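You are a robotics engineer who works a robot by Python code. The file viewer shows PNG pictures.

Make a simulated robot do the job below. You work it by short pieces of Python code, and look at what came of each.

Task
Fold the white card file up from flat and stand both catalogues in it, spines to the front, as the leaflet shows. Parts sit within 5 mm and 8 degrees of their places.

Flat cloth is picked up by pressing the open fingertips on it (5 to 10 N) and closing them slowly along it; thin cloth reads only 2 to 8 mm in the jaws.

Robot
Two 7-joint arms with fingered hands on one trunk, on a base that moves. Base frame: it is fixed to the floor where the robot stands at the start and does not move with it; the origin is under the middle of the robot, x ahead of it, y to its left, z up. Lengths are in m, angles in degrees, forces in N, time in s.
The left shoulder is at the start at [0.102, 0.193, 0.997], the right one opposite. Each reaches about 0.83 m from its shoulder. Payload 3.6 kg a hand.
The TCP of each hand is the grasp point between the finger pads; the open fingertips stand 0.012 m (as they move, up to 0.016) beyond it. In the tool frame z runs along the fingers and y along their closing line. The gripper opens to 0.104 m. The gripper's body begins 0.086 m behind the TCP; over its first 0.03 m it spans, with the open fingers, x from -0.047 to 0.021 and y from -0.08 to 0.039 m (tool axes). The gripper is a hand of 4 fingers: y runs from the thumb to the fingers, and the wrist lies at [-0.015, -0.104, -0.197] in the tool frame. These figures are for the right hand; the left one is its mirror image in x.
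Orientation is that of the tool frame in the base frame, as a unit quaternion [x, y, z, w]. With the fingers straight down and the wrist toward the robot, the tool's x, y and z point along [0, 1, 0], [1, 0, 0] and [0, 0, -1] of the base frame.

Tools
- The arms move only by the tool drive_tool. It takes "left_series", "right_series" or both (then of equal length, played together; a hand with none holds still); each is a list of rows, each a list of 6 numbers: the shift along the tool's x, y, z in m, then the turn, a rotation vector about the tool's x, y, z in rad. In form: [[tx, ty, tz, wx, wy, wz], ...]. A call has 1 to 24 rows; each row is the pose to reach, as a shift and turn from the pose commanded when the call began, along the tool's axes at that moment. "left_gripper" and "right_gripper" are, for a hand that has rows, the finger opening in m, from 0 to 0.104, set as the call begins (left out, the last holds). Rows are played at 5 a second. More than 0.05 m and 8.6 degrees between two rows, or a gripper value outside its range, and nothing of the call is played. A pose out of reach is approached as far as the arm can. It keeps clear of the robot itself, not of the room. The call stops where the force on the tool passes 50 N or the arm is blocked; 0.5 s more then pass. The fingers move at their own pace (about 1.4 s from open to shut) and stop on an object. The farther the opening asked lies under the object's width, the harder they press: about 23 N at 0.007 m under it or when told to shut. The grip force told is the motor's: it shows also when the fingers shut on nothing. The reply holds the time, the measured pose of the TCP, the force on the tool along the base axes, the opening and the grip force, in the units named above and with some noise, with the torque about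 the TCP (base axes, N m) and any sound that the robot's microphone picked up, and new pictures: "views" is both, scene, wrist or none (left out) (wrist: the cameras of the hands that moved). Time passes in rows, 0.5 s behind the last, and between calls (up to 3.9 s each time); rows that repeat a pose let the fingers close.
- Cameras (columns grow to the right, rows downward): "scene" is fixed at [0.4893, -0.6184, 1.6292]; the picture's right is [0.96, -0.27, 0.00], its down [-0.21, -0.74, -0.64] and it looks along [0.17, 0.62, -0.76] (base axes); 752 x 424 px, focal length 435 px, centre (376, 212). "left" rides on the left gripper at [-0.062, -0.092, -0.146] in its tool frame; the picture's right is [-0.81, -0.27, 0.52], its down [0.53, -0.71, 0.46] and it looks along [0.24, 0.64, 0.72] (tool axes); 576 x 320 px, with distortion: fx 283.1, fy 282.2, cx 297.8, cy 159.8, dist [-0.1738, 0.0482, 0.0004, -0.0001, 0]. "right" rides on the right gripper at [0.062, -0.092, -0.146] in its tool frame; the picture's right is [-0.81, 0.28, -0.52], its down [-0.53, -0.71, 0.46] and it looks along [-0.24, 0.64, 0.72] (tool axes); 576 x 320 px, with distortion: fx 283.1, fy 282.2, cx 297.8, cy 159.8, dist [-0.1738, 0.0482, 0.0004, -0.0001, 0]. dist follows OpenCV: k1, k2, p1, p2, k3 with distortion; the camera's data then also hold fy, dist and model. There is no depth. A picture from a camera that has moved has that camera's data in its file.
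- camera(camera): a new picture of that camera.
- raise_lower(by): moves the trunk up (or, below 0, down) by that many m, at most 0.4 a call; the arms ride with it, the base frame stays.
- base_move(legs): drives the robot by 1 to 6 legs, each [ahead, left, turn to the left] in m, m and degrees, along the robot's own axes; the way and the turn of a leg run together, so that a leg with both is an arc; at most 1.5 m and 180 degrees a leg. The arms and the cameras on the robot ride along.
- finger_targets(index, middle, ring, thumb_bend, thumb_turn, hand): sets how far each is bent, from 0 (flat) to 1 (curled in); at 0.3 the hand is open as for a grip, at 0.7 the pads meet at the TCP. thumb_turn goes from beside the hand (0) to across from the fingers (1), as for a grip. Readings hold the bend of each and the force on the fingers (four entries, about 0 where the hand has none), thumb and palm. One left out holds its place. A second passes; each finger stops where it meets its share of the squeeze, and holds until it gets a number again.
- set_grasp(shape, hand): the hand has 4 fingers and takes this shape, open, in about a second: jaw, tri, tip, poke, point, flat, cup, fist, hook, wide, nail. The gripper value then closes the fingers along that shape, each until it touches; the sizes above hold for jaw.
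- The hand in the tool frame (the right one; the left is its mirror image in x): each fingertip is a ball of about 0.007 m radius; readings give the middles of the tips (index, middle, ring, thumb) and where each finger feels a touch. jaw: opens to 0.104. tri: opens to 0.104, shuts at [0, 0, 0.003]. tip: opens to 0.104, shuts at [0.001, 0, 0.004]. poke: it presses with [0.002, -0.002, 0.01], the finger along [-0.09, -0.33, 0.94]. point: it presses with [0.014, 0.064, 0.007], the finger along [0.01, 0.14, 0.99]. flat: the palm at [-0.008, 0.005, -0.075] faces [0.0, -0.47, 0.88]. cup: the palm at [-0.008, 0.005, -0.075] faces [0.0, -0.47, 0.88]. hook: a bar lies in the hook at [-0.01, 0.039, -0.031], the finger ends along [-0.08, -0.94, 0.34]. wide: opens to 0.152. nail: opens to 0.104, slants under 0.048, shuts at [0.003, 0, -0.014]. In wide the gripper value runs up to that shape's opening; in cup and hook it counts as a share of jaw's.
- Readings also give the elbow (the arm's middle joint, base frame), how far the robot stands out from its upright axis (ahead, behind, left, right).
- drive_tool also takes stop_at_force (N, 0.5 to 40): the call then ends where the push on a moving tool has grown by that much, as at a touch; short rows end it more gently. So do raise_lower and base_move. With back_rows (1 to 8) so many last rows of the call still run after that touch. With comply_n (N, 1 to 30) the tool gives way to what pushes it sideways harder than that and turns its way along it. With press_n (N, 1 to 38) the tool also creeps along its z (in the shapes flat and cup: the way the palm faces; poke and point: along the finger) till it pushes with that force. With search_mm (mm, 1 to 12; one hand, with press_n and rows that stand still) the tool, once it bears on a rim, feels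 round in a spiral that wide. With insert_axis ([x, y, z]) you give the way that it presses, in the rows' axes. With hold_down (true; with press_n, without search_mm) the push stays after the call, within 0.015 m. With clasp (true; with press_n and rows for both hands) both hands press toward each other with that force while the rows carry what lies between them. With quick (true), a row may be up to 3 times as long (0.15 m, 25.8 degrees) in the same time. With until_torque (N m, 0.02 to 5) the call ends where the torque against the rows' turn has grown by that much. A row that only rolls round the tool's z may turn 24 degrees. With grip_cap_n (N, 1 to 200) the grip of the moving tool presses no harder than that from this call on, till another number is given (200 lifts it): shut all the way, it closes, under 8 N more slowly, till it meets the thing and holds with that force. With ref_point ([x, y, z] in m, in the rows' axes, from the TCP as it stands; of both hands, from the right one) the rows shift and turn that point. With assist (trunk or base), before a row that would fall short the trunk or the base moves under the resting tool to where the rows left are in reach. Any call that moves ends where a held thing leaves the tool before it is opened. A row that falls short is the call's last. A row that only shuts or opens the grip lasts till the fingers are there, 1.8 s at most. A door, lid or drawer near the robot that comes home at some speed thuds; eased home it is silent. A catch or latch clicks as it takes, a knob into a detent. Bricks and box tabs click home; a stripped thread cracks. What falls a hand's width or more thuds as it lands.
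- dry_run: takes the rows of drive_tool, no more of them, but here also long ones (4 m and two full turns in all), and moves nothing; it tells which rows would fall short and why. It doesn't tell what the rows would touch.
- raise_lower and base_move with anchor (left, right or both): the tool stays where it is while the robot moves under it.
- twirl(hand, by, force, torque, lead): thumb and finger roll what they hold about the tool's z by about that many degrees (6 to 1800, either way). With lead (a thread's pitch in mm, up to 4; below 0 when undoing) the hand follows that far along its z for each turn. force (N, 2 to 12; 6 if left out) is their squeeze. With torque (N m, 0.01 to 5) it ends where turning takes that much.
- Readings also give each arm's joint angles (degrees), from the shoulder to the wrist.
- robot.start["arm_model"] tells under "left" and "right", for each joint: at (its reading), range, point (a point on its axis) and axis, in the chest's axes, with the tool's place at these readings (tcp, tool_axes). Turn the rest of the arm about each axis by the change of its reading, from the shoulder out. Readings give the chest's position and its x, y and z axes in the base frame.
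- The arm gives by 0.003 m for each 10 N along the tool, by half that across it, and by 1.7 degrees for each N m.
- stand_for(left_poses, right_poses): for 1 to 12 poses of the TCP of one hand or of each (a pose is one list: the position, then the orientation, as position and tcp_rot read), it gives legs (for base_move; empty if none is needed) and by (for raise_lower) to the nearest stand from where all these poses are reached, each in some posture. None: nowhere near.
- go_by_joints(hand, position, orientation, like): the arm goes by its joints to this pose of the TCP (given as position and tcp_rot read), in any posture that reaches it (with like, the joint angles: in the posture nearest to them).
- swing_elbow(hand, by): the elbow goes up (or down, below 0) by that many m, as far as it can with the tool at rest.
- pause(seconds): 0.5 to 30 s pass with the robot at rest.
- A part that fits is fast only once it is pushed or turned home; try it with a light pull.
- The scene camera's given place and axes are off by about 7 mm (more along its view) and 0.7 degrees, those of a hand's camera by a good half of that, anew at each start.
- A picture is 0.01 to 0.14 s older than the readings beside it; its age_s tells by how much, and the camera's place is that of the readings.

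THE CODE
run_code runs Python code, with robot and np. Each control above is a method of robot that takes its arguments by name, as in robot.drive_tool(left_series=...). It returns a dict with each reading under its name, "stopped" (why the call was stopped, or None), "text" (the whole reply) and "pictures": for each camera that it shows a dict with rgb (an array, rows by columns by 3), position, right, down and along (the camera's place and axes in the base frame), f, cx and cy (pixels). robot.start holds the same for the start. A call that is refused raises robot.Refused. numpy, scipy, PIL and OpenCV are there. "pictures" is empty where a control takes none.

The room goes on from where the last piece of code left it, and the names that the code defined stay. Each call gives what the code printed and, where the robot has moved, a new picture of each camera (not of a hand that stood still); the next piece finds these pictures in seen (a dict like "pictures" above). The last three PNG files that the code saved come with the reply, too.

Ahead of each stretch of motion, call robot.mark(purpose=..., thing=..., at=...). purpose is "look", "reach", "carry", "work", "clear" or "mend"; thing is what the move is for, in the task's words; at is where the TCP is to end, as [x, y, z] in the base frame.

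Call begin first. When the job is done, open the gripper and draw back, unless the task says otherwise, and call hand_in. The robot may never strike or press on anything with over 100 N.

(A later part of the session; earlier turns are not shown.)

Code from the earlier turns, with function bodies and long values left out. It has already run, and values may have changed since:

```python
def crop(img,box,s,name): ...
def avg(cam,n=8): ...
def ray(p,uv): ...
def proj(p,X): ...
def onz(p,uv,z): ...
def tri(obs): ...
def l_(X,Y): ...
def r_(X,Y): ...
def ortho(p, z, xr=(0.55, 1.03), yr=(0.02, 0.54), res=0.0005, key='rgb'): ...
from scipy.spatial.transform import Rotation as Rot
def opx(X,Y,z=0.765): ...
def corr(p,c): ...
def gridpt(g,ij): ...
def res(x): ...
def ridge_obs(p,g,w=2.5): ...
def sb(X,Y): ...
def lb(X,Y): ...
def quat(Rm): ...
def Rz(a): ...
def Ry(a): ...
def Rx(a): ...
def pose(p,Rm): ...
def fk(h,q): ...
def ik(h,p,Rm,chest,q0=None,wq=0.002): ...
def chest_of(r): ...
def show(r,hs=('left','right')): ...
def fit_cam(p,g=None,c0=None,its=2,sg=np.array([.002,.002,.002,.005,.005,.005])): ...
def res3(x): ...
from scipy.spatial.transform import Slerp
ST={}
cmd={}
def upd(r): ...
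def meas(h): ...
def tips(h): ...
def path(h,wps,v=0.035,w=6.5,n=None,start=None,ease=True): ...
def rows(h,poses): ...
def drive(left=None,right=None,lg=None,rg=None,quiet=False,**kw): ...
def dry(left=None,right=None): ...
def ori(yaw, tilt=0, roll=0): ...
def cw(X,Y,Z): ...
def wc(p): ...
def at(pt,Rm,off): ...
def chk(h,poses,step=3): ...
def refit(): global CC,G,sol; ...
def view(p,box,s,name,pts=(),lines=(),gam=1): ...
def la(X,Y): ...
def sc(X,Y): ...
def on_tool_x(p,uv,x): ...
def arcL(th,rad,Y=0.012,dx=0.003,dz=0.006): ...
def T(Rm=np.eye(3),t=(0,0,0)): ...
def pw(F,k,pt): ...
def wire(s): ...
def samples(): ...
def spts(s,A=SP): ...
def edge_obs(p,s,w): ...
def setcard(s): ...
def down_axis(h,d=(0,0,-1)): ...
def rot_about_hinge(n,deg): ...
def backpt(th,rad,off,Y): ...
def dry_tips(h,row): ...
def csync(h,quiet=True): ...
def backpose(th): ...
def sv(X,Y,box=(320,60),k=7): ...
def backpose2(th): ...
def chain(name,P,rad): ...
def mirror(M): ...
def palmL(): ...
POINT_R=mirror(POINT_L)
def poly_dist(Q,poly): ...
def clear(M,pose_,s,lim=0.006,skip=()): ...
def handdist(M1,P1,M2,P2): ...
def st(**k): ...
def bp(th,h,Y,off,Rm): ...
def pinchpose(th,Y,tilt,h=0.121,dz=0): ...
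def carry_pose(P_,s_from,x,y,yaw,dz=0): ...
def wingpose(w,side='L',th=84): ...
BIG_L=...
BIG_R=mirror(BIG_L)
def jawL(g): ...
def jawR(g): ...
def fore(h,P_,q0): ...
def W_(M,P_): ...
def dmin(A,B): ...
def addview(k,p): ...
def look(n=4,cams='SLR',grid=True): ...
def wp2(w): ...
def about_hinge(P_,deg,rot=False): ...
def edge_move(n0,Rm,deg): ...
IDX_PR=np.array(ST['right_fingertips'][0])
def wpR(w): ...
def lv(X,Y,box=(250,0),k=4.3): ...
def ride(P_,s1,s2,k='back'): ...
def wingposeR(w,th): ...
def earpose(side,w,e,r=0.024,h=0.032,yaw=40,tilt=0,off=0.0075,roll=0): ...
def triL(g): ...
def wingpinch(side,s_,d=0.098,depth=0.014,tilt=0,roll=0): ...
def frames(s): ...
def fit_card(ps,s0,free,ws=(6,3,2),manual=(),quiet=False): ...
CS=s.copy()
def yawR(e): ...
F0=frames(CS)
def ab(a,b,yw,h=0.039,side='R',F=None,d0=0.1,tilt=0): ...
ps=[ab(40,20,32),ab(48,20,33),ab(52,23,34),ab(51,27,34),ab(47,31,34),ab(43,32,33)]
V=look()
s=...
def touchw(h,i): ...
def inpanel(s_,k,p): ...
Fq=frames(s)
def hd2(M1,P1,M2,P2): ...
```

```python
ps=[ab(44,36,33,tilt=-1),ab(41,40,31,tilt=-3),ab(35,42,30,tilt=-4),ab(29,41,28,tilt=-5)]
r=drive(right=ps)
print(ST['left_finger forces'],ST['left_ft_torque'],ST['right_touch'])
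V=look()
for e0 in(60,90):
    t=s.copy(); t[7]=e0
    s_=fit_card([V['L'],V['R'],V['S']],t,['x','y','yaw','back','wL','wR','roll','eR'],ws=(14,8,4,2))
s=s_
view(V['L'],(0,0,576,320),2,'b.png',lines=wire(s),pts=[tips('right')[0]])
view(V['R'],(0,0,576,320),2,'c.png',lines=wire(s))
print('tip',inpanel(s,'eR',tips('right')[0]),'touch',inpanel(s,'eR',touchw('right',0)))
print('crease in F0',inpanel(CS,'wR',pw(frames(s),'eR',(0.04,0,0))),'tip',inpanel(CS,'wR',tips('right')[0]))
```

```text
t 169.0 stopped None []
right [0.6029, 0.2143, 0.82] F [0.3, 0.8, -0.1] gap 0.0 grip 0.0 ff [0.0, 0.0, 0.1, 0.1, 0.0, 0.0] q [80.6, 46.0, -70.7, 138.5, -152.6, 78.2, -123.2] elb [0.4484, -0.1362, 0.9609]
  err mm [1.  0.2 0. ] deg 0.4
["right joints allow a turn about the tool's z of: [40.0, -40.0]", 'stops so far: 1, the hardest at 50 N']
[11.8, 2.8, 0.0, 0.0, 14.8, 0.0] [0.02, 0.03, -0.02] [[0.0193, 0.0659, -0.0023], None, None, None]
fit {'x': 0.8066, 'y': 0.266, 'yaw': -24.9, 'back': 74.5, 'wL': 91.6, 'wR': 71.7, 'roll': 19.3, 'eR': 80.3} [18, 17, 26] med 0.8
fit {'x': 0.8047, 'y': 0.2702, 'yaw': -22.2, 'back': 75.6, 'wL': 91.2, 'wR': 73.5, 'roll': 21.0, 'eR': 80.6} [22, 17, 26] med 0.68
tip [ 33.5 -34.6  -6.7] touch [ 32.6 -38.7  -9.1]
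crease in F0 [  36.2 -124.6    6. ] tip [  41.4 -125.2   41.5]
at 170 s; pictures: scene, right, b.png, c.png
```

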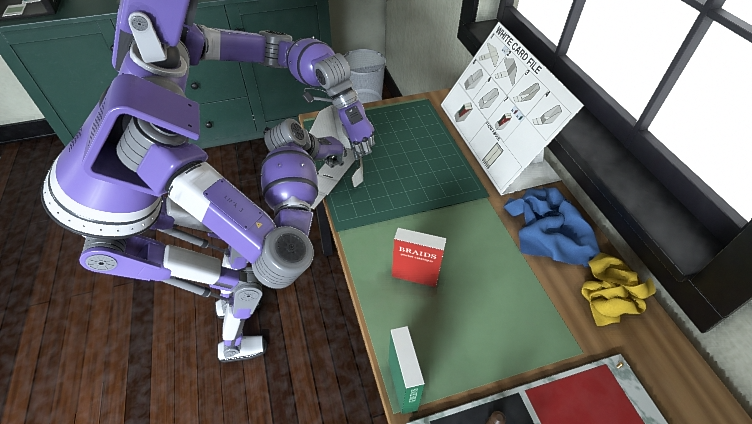

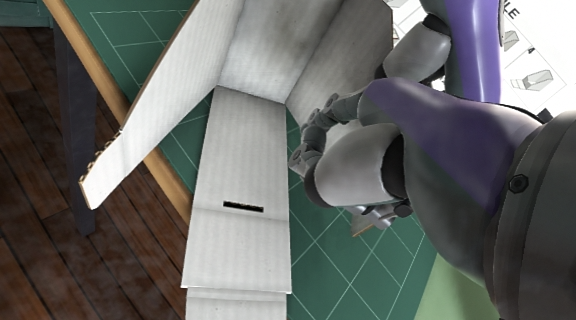

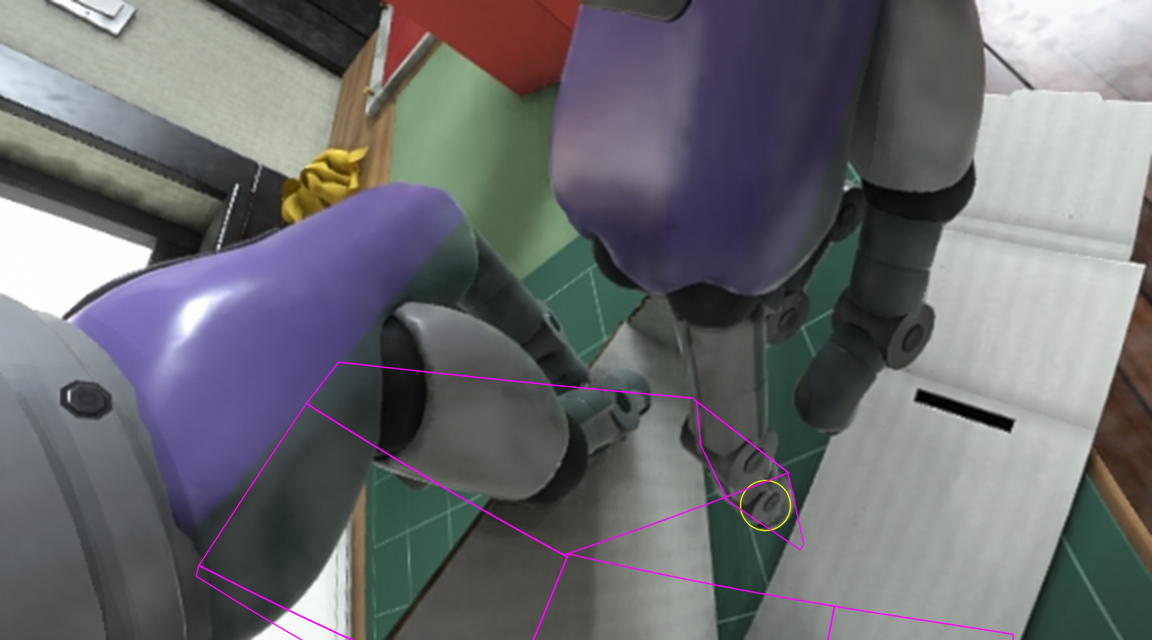

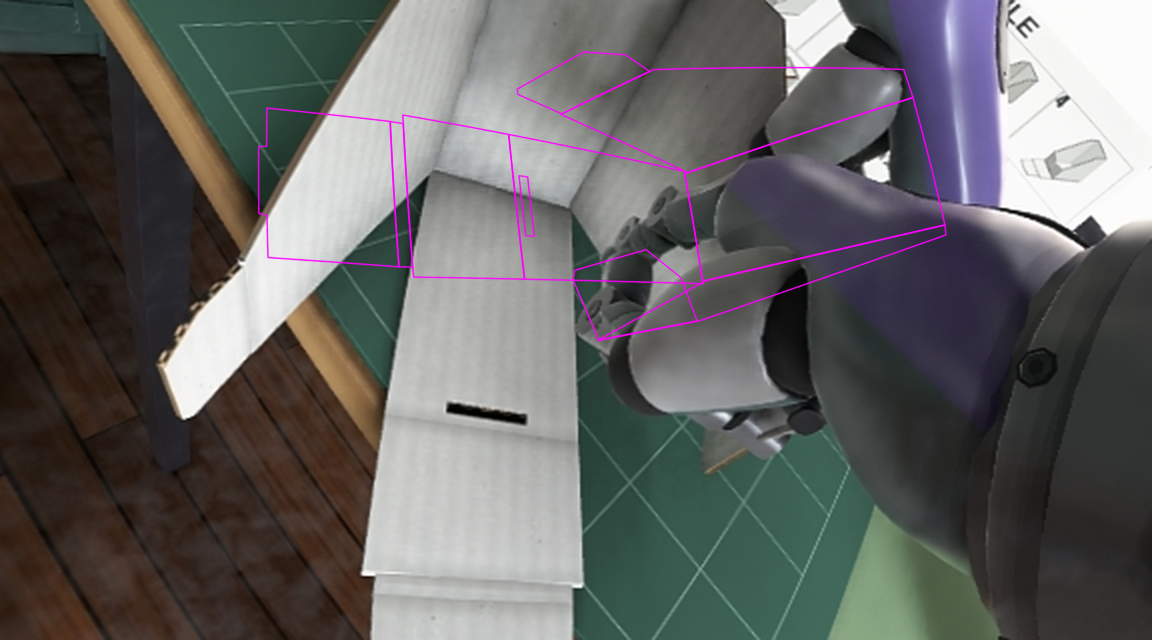

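```python
man=[(V['R'],'floor',(0,0.0384),np.array([433,171])/2),(V['R'],'floor',(0,-0.0384),np.array([571,209])/2),
(V['R'],'front',(-0.0566,0.0384),np.array([362,574])/2),(V['R'],'front',(-0.0566,-0.0384),np.array([582,586])/2),
(V['R'],'floor',(-0.128,0.016),np.array([447,407])/2),(V['R'],'floor',(-0.128,-0.016),np.array([526,420])/2),
(V['L'],'floor',(-0.128,0.016),np.array([1013,425])/2),(V['L'],'floor',(-0.128,-0.016),np.array([917,395])/2),
(V['R'],'eL',(0.004,0.032),np.array([188,418])/2),(V['R'],'eR',(0.004,-0.032),np.array([705,473])/2),(V['L'],'wR',(0.0539,-0.1317),np.array([620,328])/2)]
t=CS.copy(); t[:3]=[0.68,0.32,50]; t[5]=60; t[7]=15; t[11]=0
t=fit_card([V['L'],V['R'],V['S']],t,['x','y','yaw','back','wL','wR','roll','eR'],ws=(0,0),manual=man)
s=fit_card([V['L'],V['R'],V['S']],t,['x','y','yaw','back','wL','wR','roll','eR','pitch','dz'],ws=(6,3,2))
view(V['S'],(250,50,500,250),4,'a.png',lines=wire(s))
view(V['L'],(0,0,576,320),2,'b.png',lines=wire(s),pts=[tips('right')[0]])
view(V['R'],(0,0,576,320),2,'c.png',lines=wire(s))
print([inpanel(s,'wR',t) for t in tips('left')],ST['left_fingertips'],ST['left_touch'],ST['left_bend'])
print(clear(POINT_R,meas('right'),s,0.02),ST['right_finger forces'])
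```

```text
fit {'x': 0.6875, 'y': 0.3347, 'yaw': 47.0, 'back': 89.2, 'wL': 67.2, 'wR': 59.0, 'roll': -7.9, 'eR': 48.9} [0, 0, 0] med 0.47
fit {'x': 0.6861, 'y': 0.3337, 'yaw': 47.2, 'back': 90.1, 'wL': 67.1, 'wR': 59.3, 'roll': -7.4, 'eR': 51.4, 'pitch': -0.0, 'dz': 0.0011} [100, 225, 165] med 0.24
[array([ 58. , -97.9,  -0.9]), array([ 68.8, -84.5, -12.9]), array([134.6, -89.2, -22.4]), array([ 63.5, -90.8,   6.4])] [[-0.0079, 0.0066, 0.0057], [0.0095, -0.0024, -0.0019], [0.0251, -0.0029, -0.0666], [-0.0113, -0.0035, 0.0009]] [[-0.0097, 0.0045, 0.0043], [0.0064, -0.0063, -0.0015], None, [-0.0085, -0.0008, 0.0023]] [0.67, 0.74, 1.0, 0.7, 0.97]
{} [0.0, 0.0, 0.1, 0.1, 0.0, 0.0]
at 170 s; pictures: a.png, b.png, c.png
```

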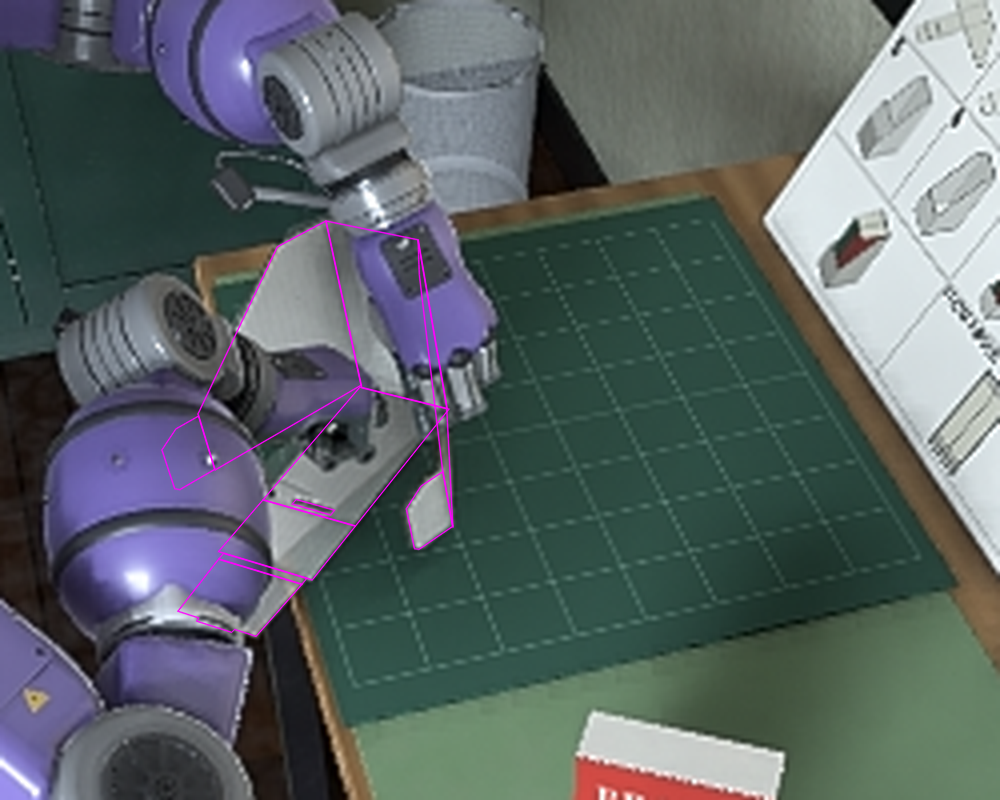

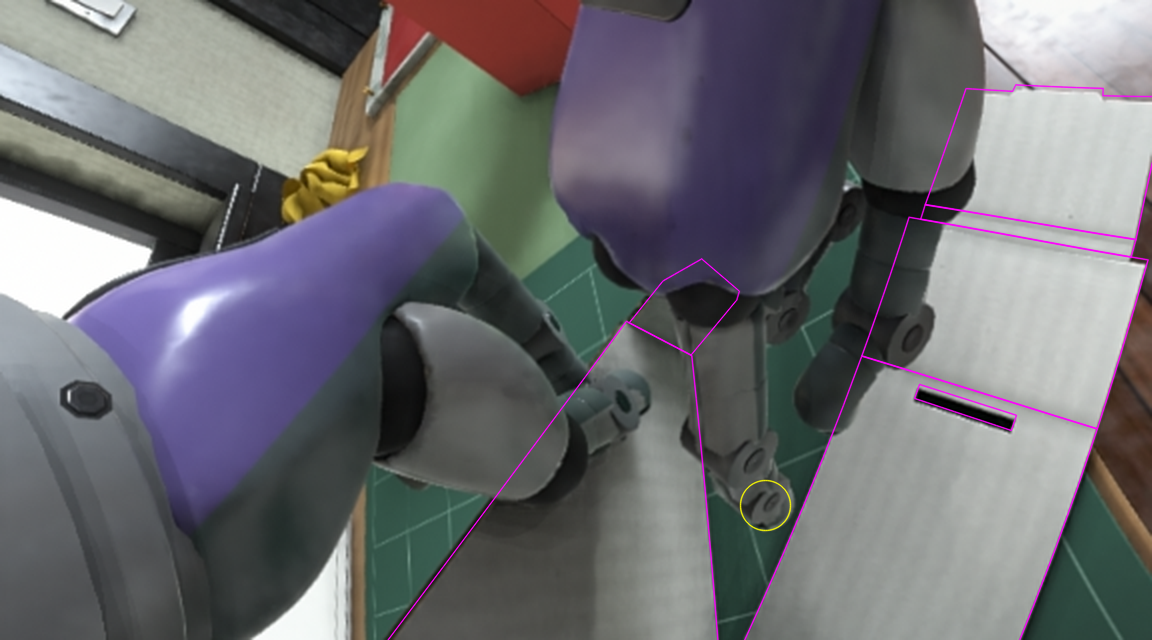

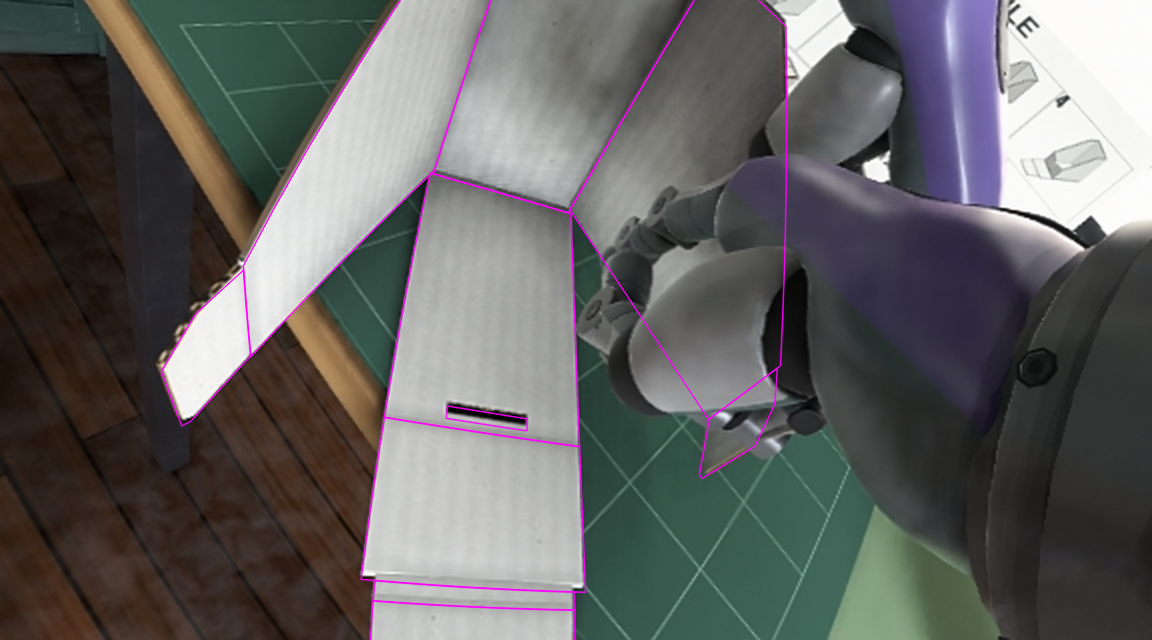

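```python
CS=s.copy(); setcard(CS); S_now=s.copy()
print([(m[0],np.round(m[1],3).tolist(),m[2]) for m in BIG_R if not m[0].startswith(('idx','mid','ring','th'))][:40])
def chestb(dx=0,dy=0,dz=0):
    cp,cA=chest_of(ST); return (cp+[dx,dy,dz],cA)
def ikb(h,P_,q0,ch):
    q,e,pp=ik(h,*P_,ch,q0); return q,e,pp
def keyposes(x,y,yaw):
    s_=np.r_[x,y,yaw,90.9,90,90,90,90,0,0,0,0,0,0]; out=[]
    W=np.array([-0.011,0.087,-0.013])
    F=frames(s_); out.append(('lift',at(pw(F,'front',(-0.108,0,-0.014)),ori(yaw+15,-12),W)))
    s_[8]=45; F=frames(s_); out.append(('45',at(pw(F,'front',(-0.104,0,-0.008)),ori(yaw+10,-10),W)))
    s_[8]=90; F=frames(s_); out.append(('90',at(pw(F,'front',(-0.102,0,-0.008)),ori(yaw+3,-5),W)))
    s_[9]=s_[10]=45; F=frames(s_); out.append(('in90',at(pw(F,'inner',(-0.04,0,-0.008)),ori(yaw,0),[-0.011,0.06,0.003])))
    s_[9]=s_[10]=90; F=frames(s_); out.append(('tuck',at(pw(F,'inner',(-0.033,0,-0.008)),ori(yaw,0),[-0.011,0.011,0.003])))
    PLb=(pw(F,'back',(0.131,0.0,0)),ori(yaw,0))
    return out,PLb
qR=ST['right_joint angles']; qRf=[qR[0],qR[1],qR[2],qR[3],qR[4]+180,-qR[5],qR[6]+180]
for dx in(0,-0.07):
  for (x,y,yaw) in[(0.778,0.29,0),(0.765,0.29,20),(0.745,0.29,32)]:
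    K,PLb=keyposes(x,y,yaw); ql,el,ppl=ikb('left',PLb,[98,23,-63,98,32,-94,65],chestb(dx))
    print('dx',dx,'card',x,y,yaw,'L',np.round(ql),round(el,1))
    FL=[(ppl[3]+(ppl[5]-ppl[3])*t,r_) for t,r_ in((0,.07),(.3,.06),(.55,.085),(.75,.075),(1,.06))]+W_(BIG_L,PLb)
    for nm,P_ in K:
        q,e,pp=ikb('right',P_,qR,chestb(dx)); q2,e2,pp2=ikb('right',P_,qRf,chestb(dx))
        FR=[(pp2[3]+(pp2[5]-pp2[3])*t,r_) for t,r_ in((0,.07),(.3,.06),(.55,.085),(.75,.075),(1,.06))]+W_(BIG_R,P_)
        print('  ',nm,np.round(q),round(e,1),'| flip',np.round(q2),round(e2,1),'wr',np.round(pp2[5],2),'elb',np.round(pp2[3],2),'d',dmin(FL,FR))
```

```text
[('cam', [0.062, -0.092, -0.146], 0.028), ('base', [-0.012, -0.07, -0.15], 0.04), ('wrist', [-0.015, -0.104, -0.197], 0.06)]
dx 0 card 0.778 0.29 0 L [ 99.  22. -62. 100.  36. -94.  61.] 0.0
   lift [ 111.  -11. -145.  137. -164.  109.  -29.] 0.0 | flip [ 52.  28. -95. 137. -31. -98.  74.] 0.0 wr [0.32 0.23 0.89] elb [ 0.36 -0.05  0.84] d 240
   45 [ 113.    2. -121.  144. -153.  115.  -47.] 5.6 | flip [  50.   15.  -80.  144.  -27. -115.   57.] 5.6 wr [0.35 0.26 0.98] elb [0.37 0.02 0.82] d 171
   90 [ 103.   15.  -94.  137. -149.  115.  -73.] 0.0 | flip [ 103.   15.  -94.  137.   31. -115.  107.] 0.0 wr [0.43 0.28 1.03] elb [0.56 0.02 1.  ] d 82
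   in90 [  88.   16.  -74.  121. -156.  110.  -98.] 0.0 | flip [  89.   16.  -74.  121.   25. -110.   82.] 0.0 wr [0.52 0.29 1.03] elb [0.53 0.01 0.95] d 4
   tuck [  84.   17.  -76.  115. -161.  102. -100.] 0.0 | flip [  81.   16.  -72.  115.   16. -103.   76.] 0.0 wr [0.54 0.29 0.99] elb [0.5  0.01 0.91] d 15
dx 0 card 0.765 0.29 20 L [ 101.   18.  -66.   99.   32. -107.   81.] 0.0
   lift [  -3.   41.  -19.  144. -164.   46. -172.] 14.9 | flip [ 32.  64. -66. 144. -19. -49.  59.] 7.1 wr [0.36 0.07 0.88] elb [ 0.28 -0.2   0.95] d 284
   45 [  69.   63.  -78.  144. -164.   53. -122.] 65.5 | flip [ 30.  47. -33. 144.  26. -64.  27.] 65.5 wr [0.45 0.08 0.95] elb [ 0.28 -0.15  0.88] d 200
   90 [  71.   34.  -59.  144. -153.  101. -125.] 25.1 | flip [ 83.  39. -70. 144.  31. -96.  65.] 25.1 wr [0.47 0.17 1.04] elb [ 0.48 -0.11  0.95] d 94
   in90 [  86.   33.  -70.  131. -148.   93. -117.] 0.0 | flip [ 86.  33. -70. 131.  32. -93.  63.] 0.0 wr [0.53 0.2  1.03] elb [ 0.5  -0.08  0.96] d 38
   tuck [  86.   33.  -76.  124. -152.   84. -117.] 0.0 | flip [ 83.  32. -72. 124.  27. -86.  61.] 0.0 wr [0.54 0.21 0.99] elb [ 0.49 -0.07  0.94] d 40
dx 0 card 0.745 0.29 32 L [ 106.   17.  -74.   99.   39. -113.   98.] 0.0
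   lift [   0.   71.  -22.  140. -164.   26. -156.] 0.0 | flip [ 55.  82. -83. 140. -15. -26.  63.] 0.0 wr [ 0.39 -0.01  0.89] elb [ 0.3  -0.24  1.04] d 293
   45 [  74.   84.  -82.  144. -151.   26. -140.] 38.6 | flip [ 16.  74. -19. 144.  46. -35.  16.] 38.6 wr [ 0.44 -0.    0.96] elb [ 0.27 -0.23  1.01] d 225
   90 [  95.   61.  -80.  144. -136.   64. -128.] 27.3 | flip [ 71.  55. -53. 144.  45. -75.  40.] 27.3 wr [0.5  0.09 1.03] elb [ 0.4  -0.17  0.97] d 105
   in90 [  87.   43.  -69.  134. -140.   80. -129.] 0.0 | flip [ 87.  43. -69. 134.  40. -80.  51.] 0.0 wr [0.53 0.15 1.03] elb [ 0.47 -0.13  0.97] d 40
   tuck [  83.   41.  -72.  127. -146.   74. -131.] 0.0 | flip [ 83.  41. -72. 127.  34. -74.  49.] 0.0 wr [0.55 0.16 0.99] elb [ 0.47 -0.11  0.96] d 47
dx -0.07 card 0.778 0.29 0 L [103.  16. -62.  80.  37. -85.  52.] 0.0
   lift [ 122.   -7. -146.  132. -164.   93.  -30.] 0.0 | flip [ 60.  29. -88. 132. -19. -91.  74.] 0.0 wr [0.32 0.23 0.89] elb [ 0.33 -0.06  0.86] d 217
   45 [ 103.   19. -107.  139. -164.  106.  -74.] 0.0 | flip [  72.   21.  -81.  139.   -3. -109.   74.] 0.0 wr [0.35 0.25 0.98] elb [ 0.39 -0.02  0.88] d 148
   90 [  89.   18.  -77.  127. -159.  110.  -98.] 0.0 | flip [  85.   17.  -73.  127.   17. -111.   78.] 0.0 wr [0.43 0.28 1.03] elb [0.45 0.01 0.93] d 59
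   in90 [  91.   15.  -70.  108. -154.  100. -106.] 0.0 | flip [  90.   15.  -69.  108.   25. -101.   73.] 0.0 wr [0.52 0.29 1.03] elb [0.46 0.01 0.95] d -12
   tuck [  89.   15.  -74.  101. -157.   92. -106.] 0.0 | flip [ 87.  15. -71. 101.  21. -93.  71.] 0.0 wr [0.54 0.29 0.99] elb [0.45 0.02 0.94] d -2
dx -0.07 card 0.765 0.29 20 L [102.  12. -62.  79.  29. -98.  70.] 0.0
   lift [  13.   38.  -24.  138. -164.   53. -170.] 0.0 | flip [ 59.  63. -79. 138.  -6. -49.  62.] 0.0 wr [0.35 0.07 0.89] elb [ 0.28 -0.2   0.96] d 263
   45 [  79.   58.  -80.  144. -162.   65. -119.] 17.4 | flip [ 52.  51. -50. 144.  21. -71.  42.] 17.5 wr [0.4  0.1  0.98] elb [ 0.29 -0.16  0.91] d 192
   90 [  85.   42.  -68.  138. -150.   86. -120.] 0.0 | flip [ 85.  42. -68. 138.  31. -86.  60.] 0.0 wr [0.44 0.16 1.03] elb [ 0.4  -0.12  0.97] d 106
   in90 [  88.   30.  -66.  117. -144.   86. -127.] 0.0 | flip [ 89.  30. -66. 117.  36. -85.  54.] 0.0 wr [0.53 0.2  1.03] elb [ 0.44 -0.07  0.96] d 24
   tuck [  86.   29.  -69.  110. -148.   78. -128.] 0.0 | flip [ 87.  29. -70. 110.  32. -78.  53.] 0.0 wr [0.54 0.21 0.99] elb [ 0.44 -0.06  0.95] d 27
dx -0.07 card 0.745 0.29 32 L [ 102.    9.  -63.   80.   26. -107.   82.] 0.0
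   lift [  57.   75.  -72.  132. -164.   23. -141.] 0.0 | flip [ 65.  76. -81. 132.  12. -23.  44.] 0.0 wr [ 0.39 -0.01  0.89] elb [ 0.26 -0.23  1.02] d 286
   45 [  76.   76.  -74.  143. -149.   42. -139.] 0.0 | flip [ 76.  76. -74. 143.  31. -42.  41.] 0.0 wr [0.4  0.03 0.98] elb [ 0.27 -0.23  1.04] d 217
   90 [  85.   56.  -66.  138. -138.   67. -136.] 0.0 | flip [ 85.  56. -66. 138.  42. -67.  44.] 0.0 wr [0.46 0.09 1.03] elb [ 0.36 -0.18  1.  ] d 123
   in90 [  90.   40.  -67.  119. -135.   74. -139.] 0.0 | flip [ 90.  40. -67. 119.  45. -74.  41.] 0.0 wr [0.53 0.15 1.03] elb [ 0.42 -0.11  0.98] d 40
   tuck [  88.   37.  -71.  112. -139.   68. -140.] 0.0 | flip [ 87.  37. -70. 112.  41. -68.  40.] 0.0 wr [0.55 0.16 0.99] elb [ 0.42 -0.1   0.96] d 42
at 170 s; pictures: none, as the robot has not moved
```

```python
for dx in np.linspace(0,-0.10,6):
    P_=(cmd['right'][0]+[dx,0,0],cmd['right'][1]); print(round(dx,2),clear(POINT_R,P_,CS,0.035))
robot.mark(purpose='mend',thing='white card file (make room to turn it back)',at=[float(v) for v in cmd['right'][0]+[-0.09,0,0]])
r=upd(robot.base_move(legs=[[-0.09,0,0]],anchor='left')); show(r)
print(r['robot x, y, heading'] if 'robot x, y, heading' in r else [k for k in r])
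csync('left',False); csync('right',False)
V=look()
s=fit_card([V['L'],V['R'],V['S']],CS,['x','y','yaw','back','wL','wR','roll','eR'],ws=(10,6,3,2))
view(V['L'],(0,0,576,320),2,'b.png',lines=wire(s),pts=[tips('right')[0]])
view(V['R'],(0,0,576,320),2,'c.png',lines=wire(s))
```

```text
0.0 {'ring1-eR': 33.9}
-0.02 {}
-0.04 {}
-0.06 {}
-0.08 {}
-0.1 {}
t 172.2 stopped None []
left [0.6946, 0.2244, 0.8474] F [-0.5, 0.3, 0.6] gap 0.0 grip 23.1 ff [19.5, 0.0, 0.0, 0.0, 19.1, 0.1] q [98.7, 19.4, -65.4, 80.8, 71.1, -64.6, -29.6] elb [0.4606, 0.5324, 1.0032]
right [0.5135, 0.2137, 0.8204] F [-0.3, 0.1, 0.0] gap 0.096 grip 0.1 ff [0.0, 0.1, 0.1, 0.0, 0.0, 0.1] q [80.6, 45.9, -70.8, 138.4, -152.7, 78.2, -123.2] elb [0.3619, -0.1371, 0.9614]
[0.0924, 0.2596, -0.1]
left cmd-meas mm [-1.4 -0.5  0.2] deg [-0.09  0.04  0.01]
right cmd-meas mm [-1.  -0.4  0.1] deg [ 0.03 -0.06 -0.08]
fit {'x': 0.6887, 'y': 0.333, 'yaw': 46.9, 'back': 90.3, 'wL': 67.2, 'wR': 58.8, 'roll': -7.3, 'eR': 50.6} [135, 189, 278] med 0.34
at 172 s; pictures: scene, right, b.png, c.png
```

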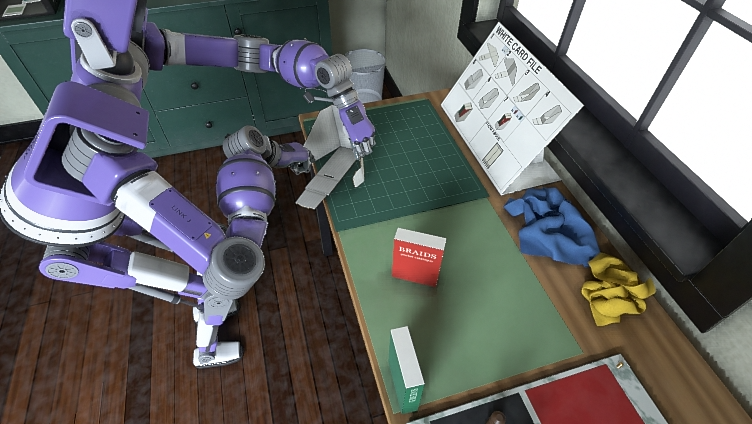

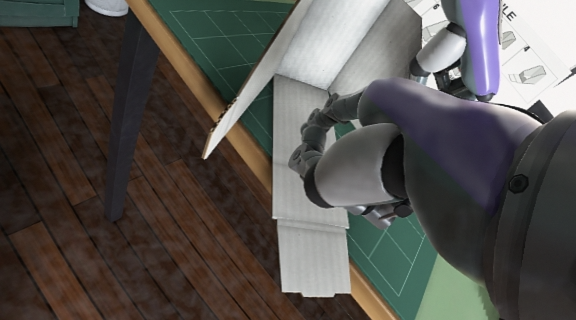

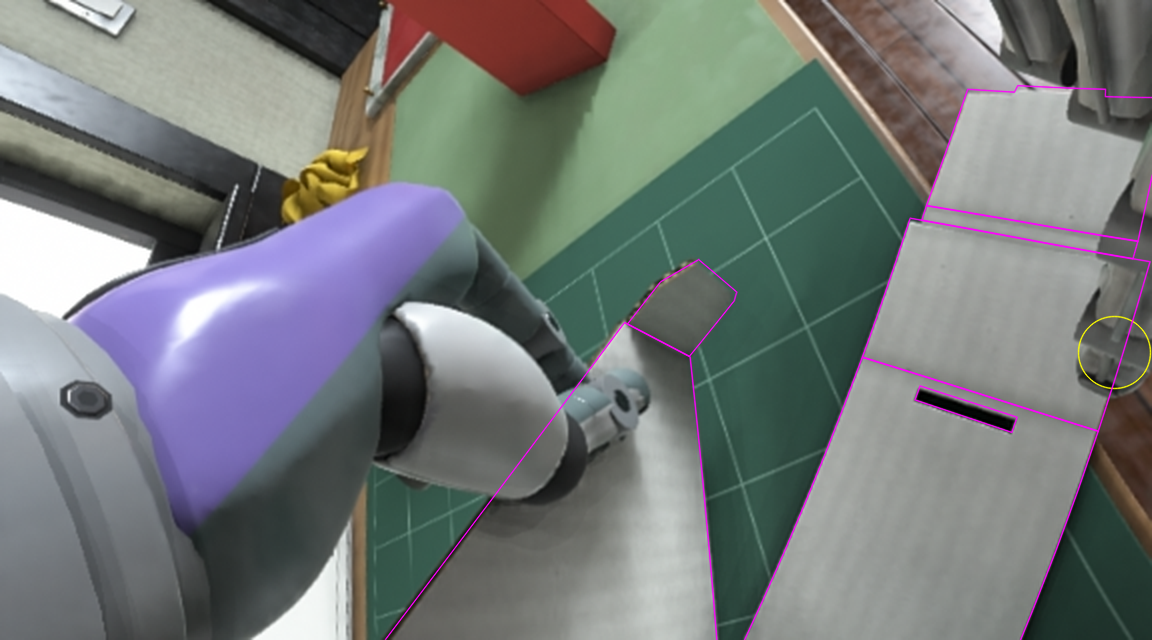

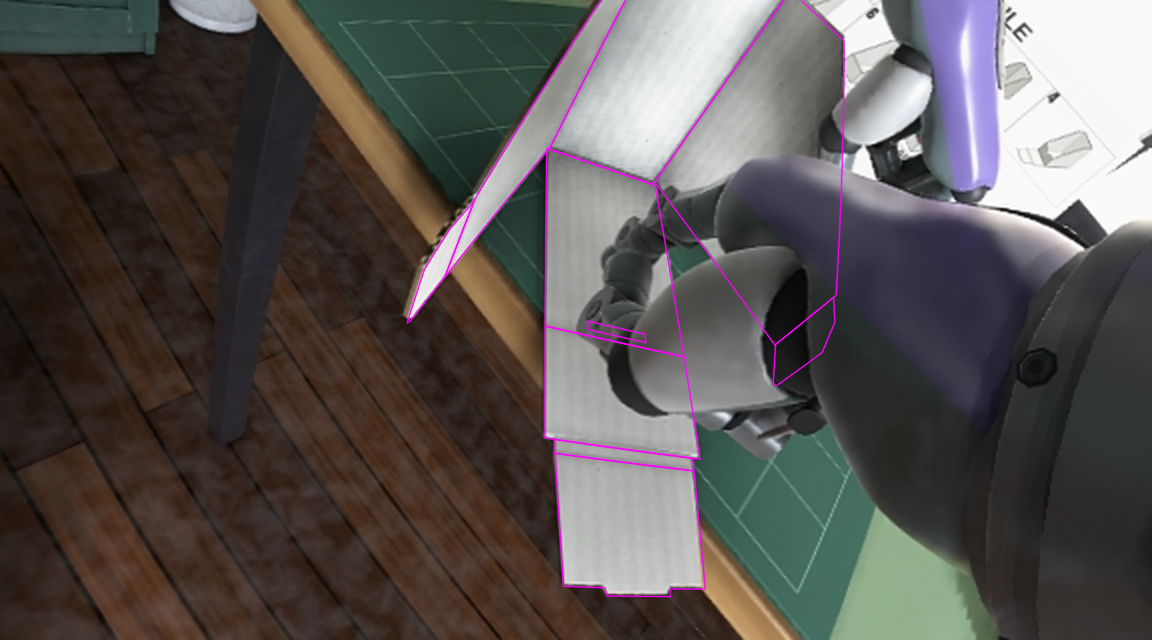

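```python
CS=s.copy(); setcard(CS)
s2=st(x=0.787,y=0.305,yaw=20,wR=70,roll=-1,back=86,dz=0,pitch=0)
PL=ride(cmd['left'],CS,s2,'wR'); print(np.round(PL[0],3), np.degrees(Rot.from_matrix(PL[1]@cmd['left'][1].T).as_rotvec()))
pl=path('left',[PL],n=11); chk('left',pl,5)
robot.mark(purpose='mend',thing='white card file (draw it back onto the mat)',at=[float(v) for v in PL[0]])
r=drive(left=pl)
V=look()
s=fit_card([V['L'],V['R'],V['S']],s2,['x','y','yaw','back','wL','wR','roll','eR'],ws=(20,12,6,3,2))
view(V['S'],(250,50,500,250),4,'a.png',lines=wire(s))
view(V['L'],(0,0,576,320),2,'b.png',lines=wire(s),pts=[tips('right')[0]])
view(V['R'],(0,0,576,320),2,'c.png',lines=wire(s))
```

```text
[0.736 0.212 0.839] [  3.09676283   6.2612673  -38.3320009 ]
left 0 [0.696 0.223 0.847] [ 99.  18. -65.  78.  73. -65. -34.] 0.0 elb [0.46 0.53 1.  ] wr [0.66 0.32 1.05]
left 5 [0.717 0.217 0.843] [103.   8. -63.  53.  87. -75. -67.] 0.0 elb [0.48 0.47 1.02] wr [0.72 0.31 1.05]
left 9 [0.733 0.213 0.84 ] [ 113.  -10.  -60.   11.   91.  -84. -100.] 6.4 elb [0.48 0.37 1.08] wr [0.76 0.3  1.04]
left 10 [0.736 0.212 0.839] [ 113.  -10.  -57.   11.   88.  -85. -102.] 12.4 elb [0.48 0.37 1.08] wr [0.76 0.3  1.04]
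t 174.6 stopped None []
left [0.7304, 0.2141, 0.8386] F [-0.7, -0.3, 1.4] gap 0.0 grip 23.0 ff [20.6, 0.1, 0.1, 0.0, 19.8, 0.1] q [111.3, -7.3, -60.7, 17.2, 91.4, -83.1, -94.3] elb [0.4803, 0.3883, 1.0681]
  err mm [-5.6  2.1 -0.5] deg 5.9
['left hand out of reach, approached as far as the arm can: row 10 (row 10: the arm is stretched; short by 0.004 m and 3.0 degrees)', "left joints allow a turn about the tool's z of: [0.0, 0.0]", 'stops so far: 1, the hardest at 50 N']
fit {'x': 0.7669, 'y': 0.3113, 'yaw': 32.8, 'back': 86.5, 'wL': 67.4, 'wR': 76.3, 'roll': -2.3, 'eR': 46.3} [229, 139, 320] med 0.38
at 175 s; pictures: scene, left, a.png, b.png, c.png
```

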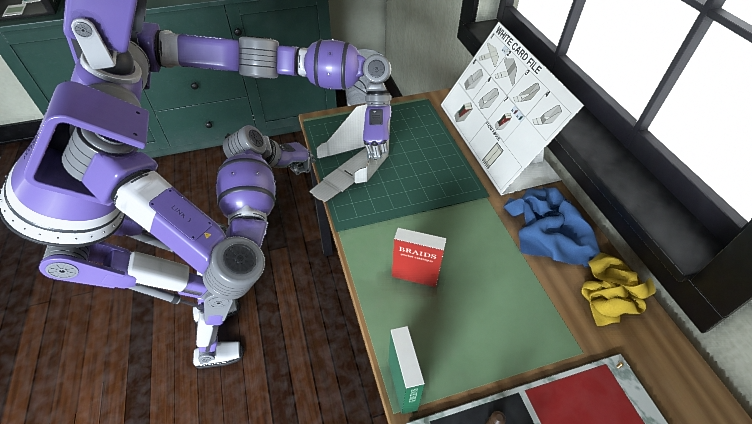

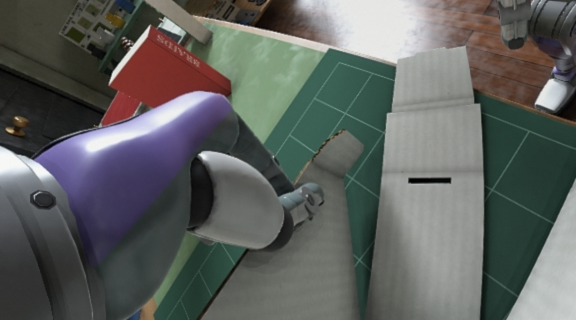

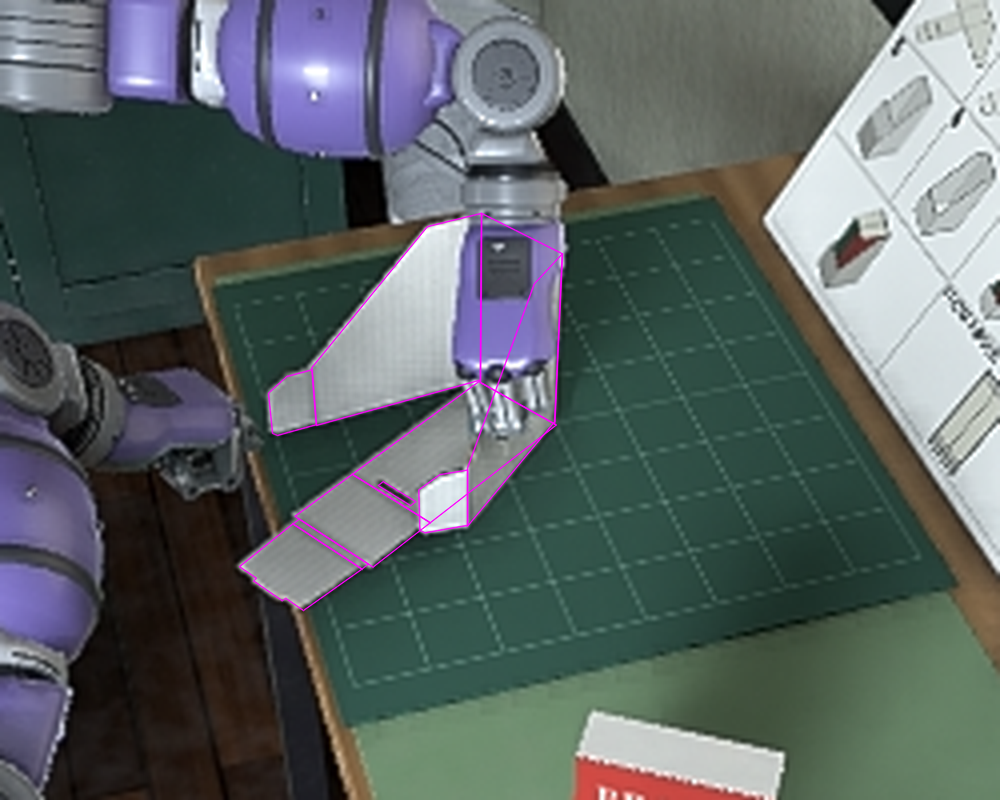

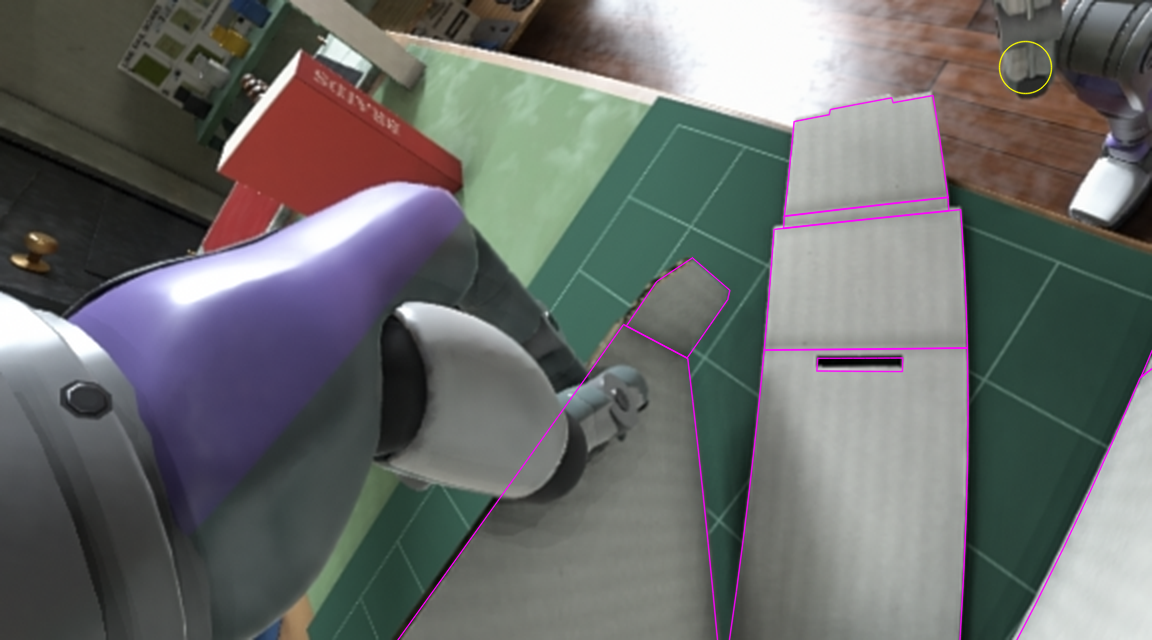

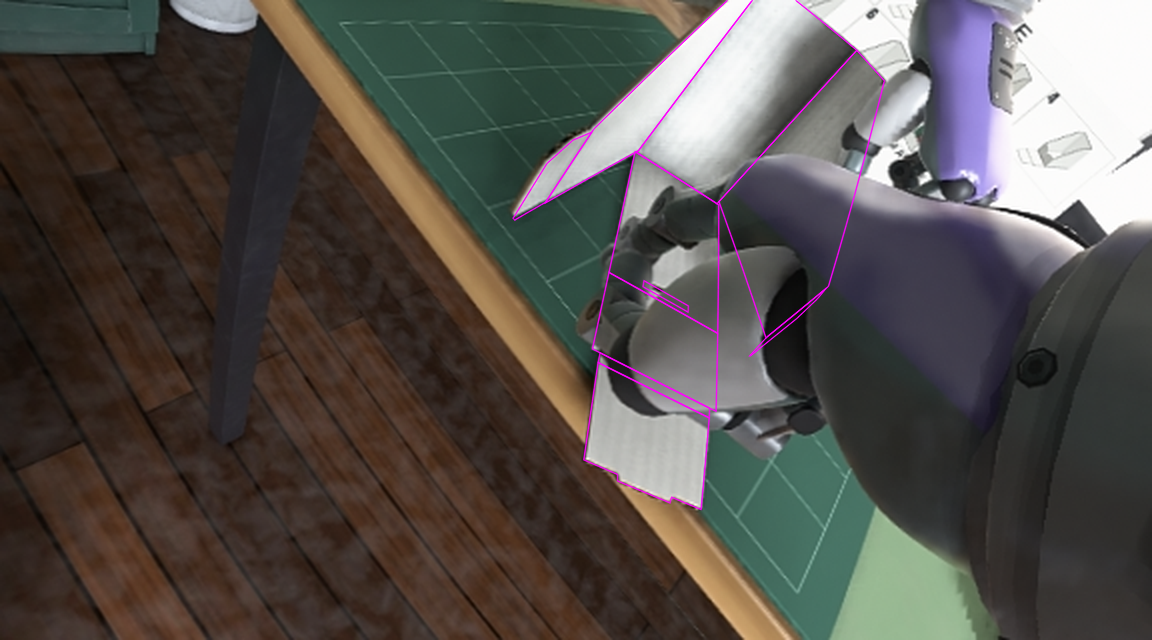

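```python
csync('left',False)
CS=s.copy(); setcard(CS); S_held=s.copy()
sp=st(roll=0,back=84,wR=80)
PW=wingpinch('L',sp,d=0.085,depth=0.015,roll=14,tilt=-4); PW=(PW[0],Rz(-3)@PW[1])
print(np.round(PW[0],3),clear(triL(0.0),PW,sp,0.008),clear(triL(0.03),PW,sp,0.008))
P0=cmd['left']
up=(P0[0]+np.array([-0.012,0.0,0.045]),P0[1])
PH=(PW[0]+np.array([-0.010,-0.002,0.042]),PW[1])
mid=((up[0]+PH[0])/2+[-0.012,-0.008,0.008],Slerp([0,1],Rot.from_matrix([up[1],PH[1]]))(0.5).as_matrix())
pl=[P0]*3+path('left',[up,mid,PH],n=12)
for i,p in enumerate(pl): print(i,np.round(p[0],3),clear(triL(0.04),p,S_held,0.008),clear(triL(0.04),p,sp,0.008),hd2(BIG_L,p,BIG_R,cmd['right']))
chk('left',pl,3); dry(left=pl)
```

```text
left cmd-meas mm [-0.9  0.3  1.7] deg [ 0.04  0.03 -0.03]
[0.67  0.33  0.856] {'th2-wL': -3.0, 'ring2-wL': 0.4, 'idx2-wL': 0.8, 'mid2-wL': 1.5, 'ring1-wL': 2.6} {'ring2-wL': 0.4, 'ring1-wL': 2.6}
0 [0.73  0.214 0.84 ] {'th2-wR': -3.8, 'th1-wR': -1.6, 'th0-wR': -1.4, 'idx2-wR': 2.5} {'th2-wR': -4.7, 'th1-wR': 0.3, 'th0-wR': 1.8, 'idx2-wR': 6.9} (221, 'cam', 'base')
1 [0.73  0.214 0.84 ] {'th2-wR': -3.8, 'th1-wR': -1.6, 'th0-wR': -1.4, 'idx2-wR': 2.5} {'th2-wR': -4.7, 'th1-wR': 0.3, 'th0-wR': 1.8, 'idx2-wR': 6.9} (221, 'cam', 'base')
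2 [0.73  0.214 0.84 ] {'th2-wR': -3.8, 'th1-wR': -1.6, 'th0-wR': -1.4, 'idx2-wR': 2.5} {'th2-wR': -4.7, 'th1-wR': 0.3, 'th0-wR': 1.8, 'idx2-wR': 6.9} (221, 'cam', 'base')
3 [0.727 0.214 0.857] {'th2-wR': -2.2, 'th1-wR': 1.2, 'idx2-wR': 3.7} {'th2-wR': -2.5, 'th1-wR': 3.1, 'idx2-wR': 7.4} (221, 'cam', 'base')
4 [0.723 0.214 0.875] {'th2-wR': 0.3, 'th1-wR': 6.3} {'th2-wR': 0.6} (220, 'cam', 'base')
5 [0.717 0.214 0.886] {'th2-wR': 4.4} {'th2-wR': 6.1} (218, 'cam', 'base')
6 [0.709 0.219 0.891] {} {} (208, 'cam', 'base')
7 [0.698 0.231 0.895] {} {} (201, 'cam', 'base')
8 [0.686 0.246 0.898] {} {} (197, 'cam', 'base')
9 [0.678 0.262 0.9  ] {} {} (197, 'cam', 'base')
10 [0.672 0.276 0.9  ] {} {} (198, 'cam', 'base')
11 [0.667 0.29  0.899] {} {} (200, 'cam', 'base')
12 [0.664 0.304 0.899] {} {} (204, 'cam', 'cam')
13 [0.661 0.317 0.898] {} {} (205, 'cam', 'cam')
14 [0.66  0.328 0.898] {} {} (207, 'cam', 'cam')
left 0 [0.73  0.214 0.84 ] [111.  -8. -61.  17.  91. -83. -95.] 0.0 elb [0.48 0.39 1.07] wr [0.76 0.3  1.04]
left 3 [0.727 0.214 0.857] [111.  -4. -61.  26.  91. -84. -89.] 0.0 elb [0.48 0.41 1.06] wr [0.75 0.3  1.06]
left 6 [0.709 0.219 0.891] [108.   6. -60.  50.  91. -83. -73.] 0.0 elb [0.48 0.46 1.05] wr [0.73 0.31 1.09]
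left 9 [0.678 0.262 0.9  ] [100.  23. -57.  79.  88. -77. -54.] 0.0 elb [0.46 0.55 1.02] wr [0.67 0.37 1.09]
left 12 [0.664 0.304 0.899] [ 94.  34. -53.  94.  84. -70. -43.] 0.0 elb [0.43 0.61 1.  ] wr [0.63 0.42 1.09]
left 14 [0.66  0.328 0.898] [ 91.  39. -51.  99.  83. -67. -40.] 0.0 elb [0.41 0.63 0.99] wr [0.61 0.45 1.08]
every row is in reach
left fingertips at the last pose, as now bent (base frame): [[0.658, 0.325, 0.895], [0.668, 0.338, 0.904], [0.667, 0.341, 0.968], [0.646, 0.318, 0.899]]
at 175 s; pictures: scene
```

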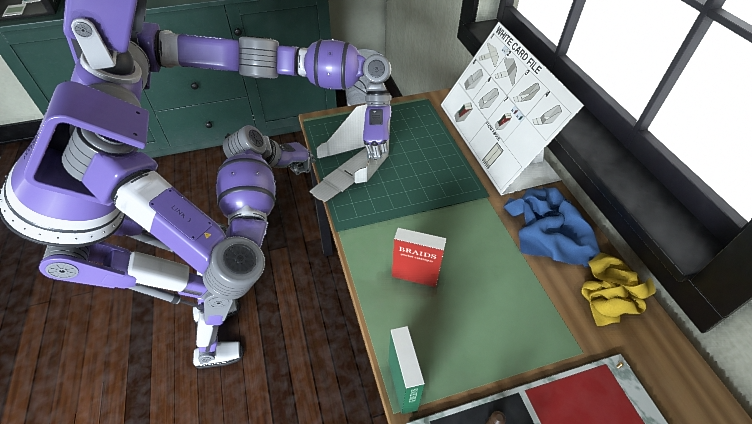

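```python
n_in=frames(S_held)['wR'][:3,2]
P1=(P0[0]+0.004*n_in,P0[1]); up=(P0[0]+np.array([-0.016,0.0,0.050])+0.005*n_in,P0[1])
mid=((up[0]+PH[0])/2+[-0.012,-0.008,0.008],mid[1])
pl=[P0,(P0[0]+0.002*n_in,P0[1]),P1]+path('left',[up,mid,PH],n=11,start=P1)
C0=CS.copy(); CS=sp.copy()
Pr=earpose('L',sp[4],0,r=0.022,h=0.040,yaw=-10,off=0.022)[0]
CS=C0
Pm=(np.array([0.505,0.30,0.822]),ori(24,0))
pr=[cmd['right']]*3+path('right',[Pm,Pr],n=11)
for p in pr[3:]: print(np.round(p[0],3),clear(POINT_R,p,sp,0.015),hd2(BIG_L,PH,BIG_R,p))
chk('right',pr[3:],3); dry(left=pl,right=pr)
```

```text
[0.51  0.227 0.821] {} (196, 'cam', 'cam')
[0.509 0.243 0.821] {} (184, 'cam', 'cam')
[0.507 0.259 0.822] {} (172, 'cam', 'cam')
[0.506 0.273 0.822] {} (157, 'cam', 'base')
[0.505 0.286 0.822] {} (145, 'cam', 'base')
[0.505 0.295 0.822] {} (136, 'cam', 'base')
[0.505 0.299 0.822] {} (130, 'cam', 'base')
[0.508 0.3   0.822] {} (127, 'cam', 'base')
[0.518 0.301 0.821] {} (121, 'cam', 'base')
[0.531 0.301 0.82 ] {'idx2-eL': 13.8} (114, 'cam', 'cam')
[0.543 0.301 0.819] {'idx2-eL': 10.4, 'idx1-eL': 12.3} (104, 'cam', 'cam')
right 0 [0.51  0.227 0.821] [  81.   43.  -71.  138. -153.   81. -122.] 0.0 elb [ 0.37 -0.12  0.95] wr [0.41 0.16 1.01]
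right 3 [0.506 0.273 0.822] [  85.   32.  -76.  134. -154.   89. -117.] 0.0 elb [ 0.41 -0.07  0.95] wr [0.41 0.21 1.01]
right 6 [0.505 0.299 0.822] [  87.   25.  -77.  130. -152.   93. -114.] 0.0 elb [ 0.42 -0.04  0.95] wr [0.42 0.24 1.02]
right 9 [0.531 0.301 0.82 ] [  88.   24.  -76.  124. -151.   91. -116.] 0.0 elb [ 0.43 -0.04  0.95] wr [0.44 0.25 1.02]
right 10 [0.543 0.301 0.819] [  89.   24.  -75.  122. -150.   89. -117.] 0.0 elb [ 0.43 -0.03  0.95] wr [0.45 0.25 1.02]
every row is in reach
left fingertips at the last pose, as now bent (base frame): [[0.658, 0.325, 0.895], [0.668, 0.338, 0.904], [0.667, 0.341, 0.968], [0.646, 0.318, 0.899]]
right fingertips at the last pose, as now bent (base frame): [[0.597, 0.338, 0.819], [0.541, 0.29, 0.876], [0.545, 0.275, 0.882], [0.566, 0.329, 0.846]]
at 175 s; pictures: scene
```

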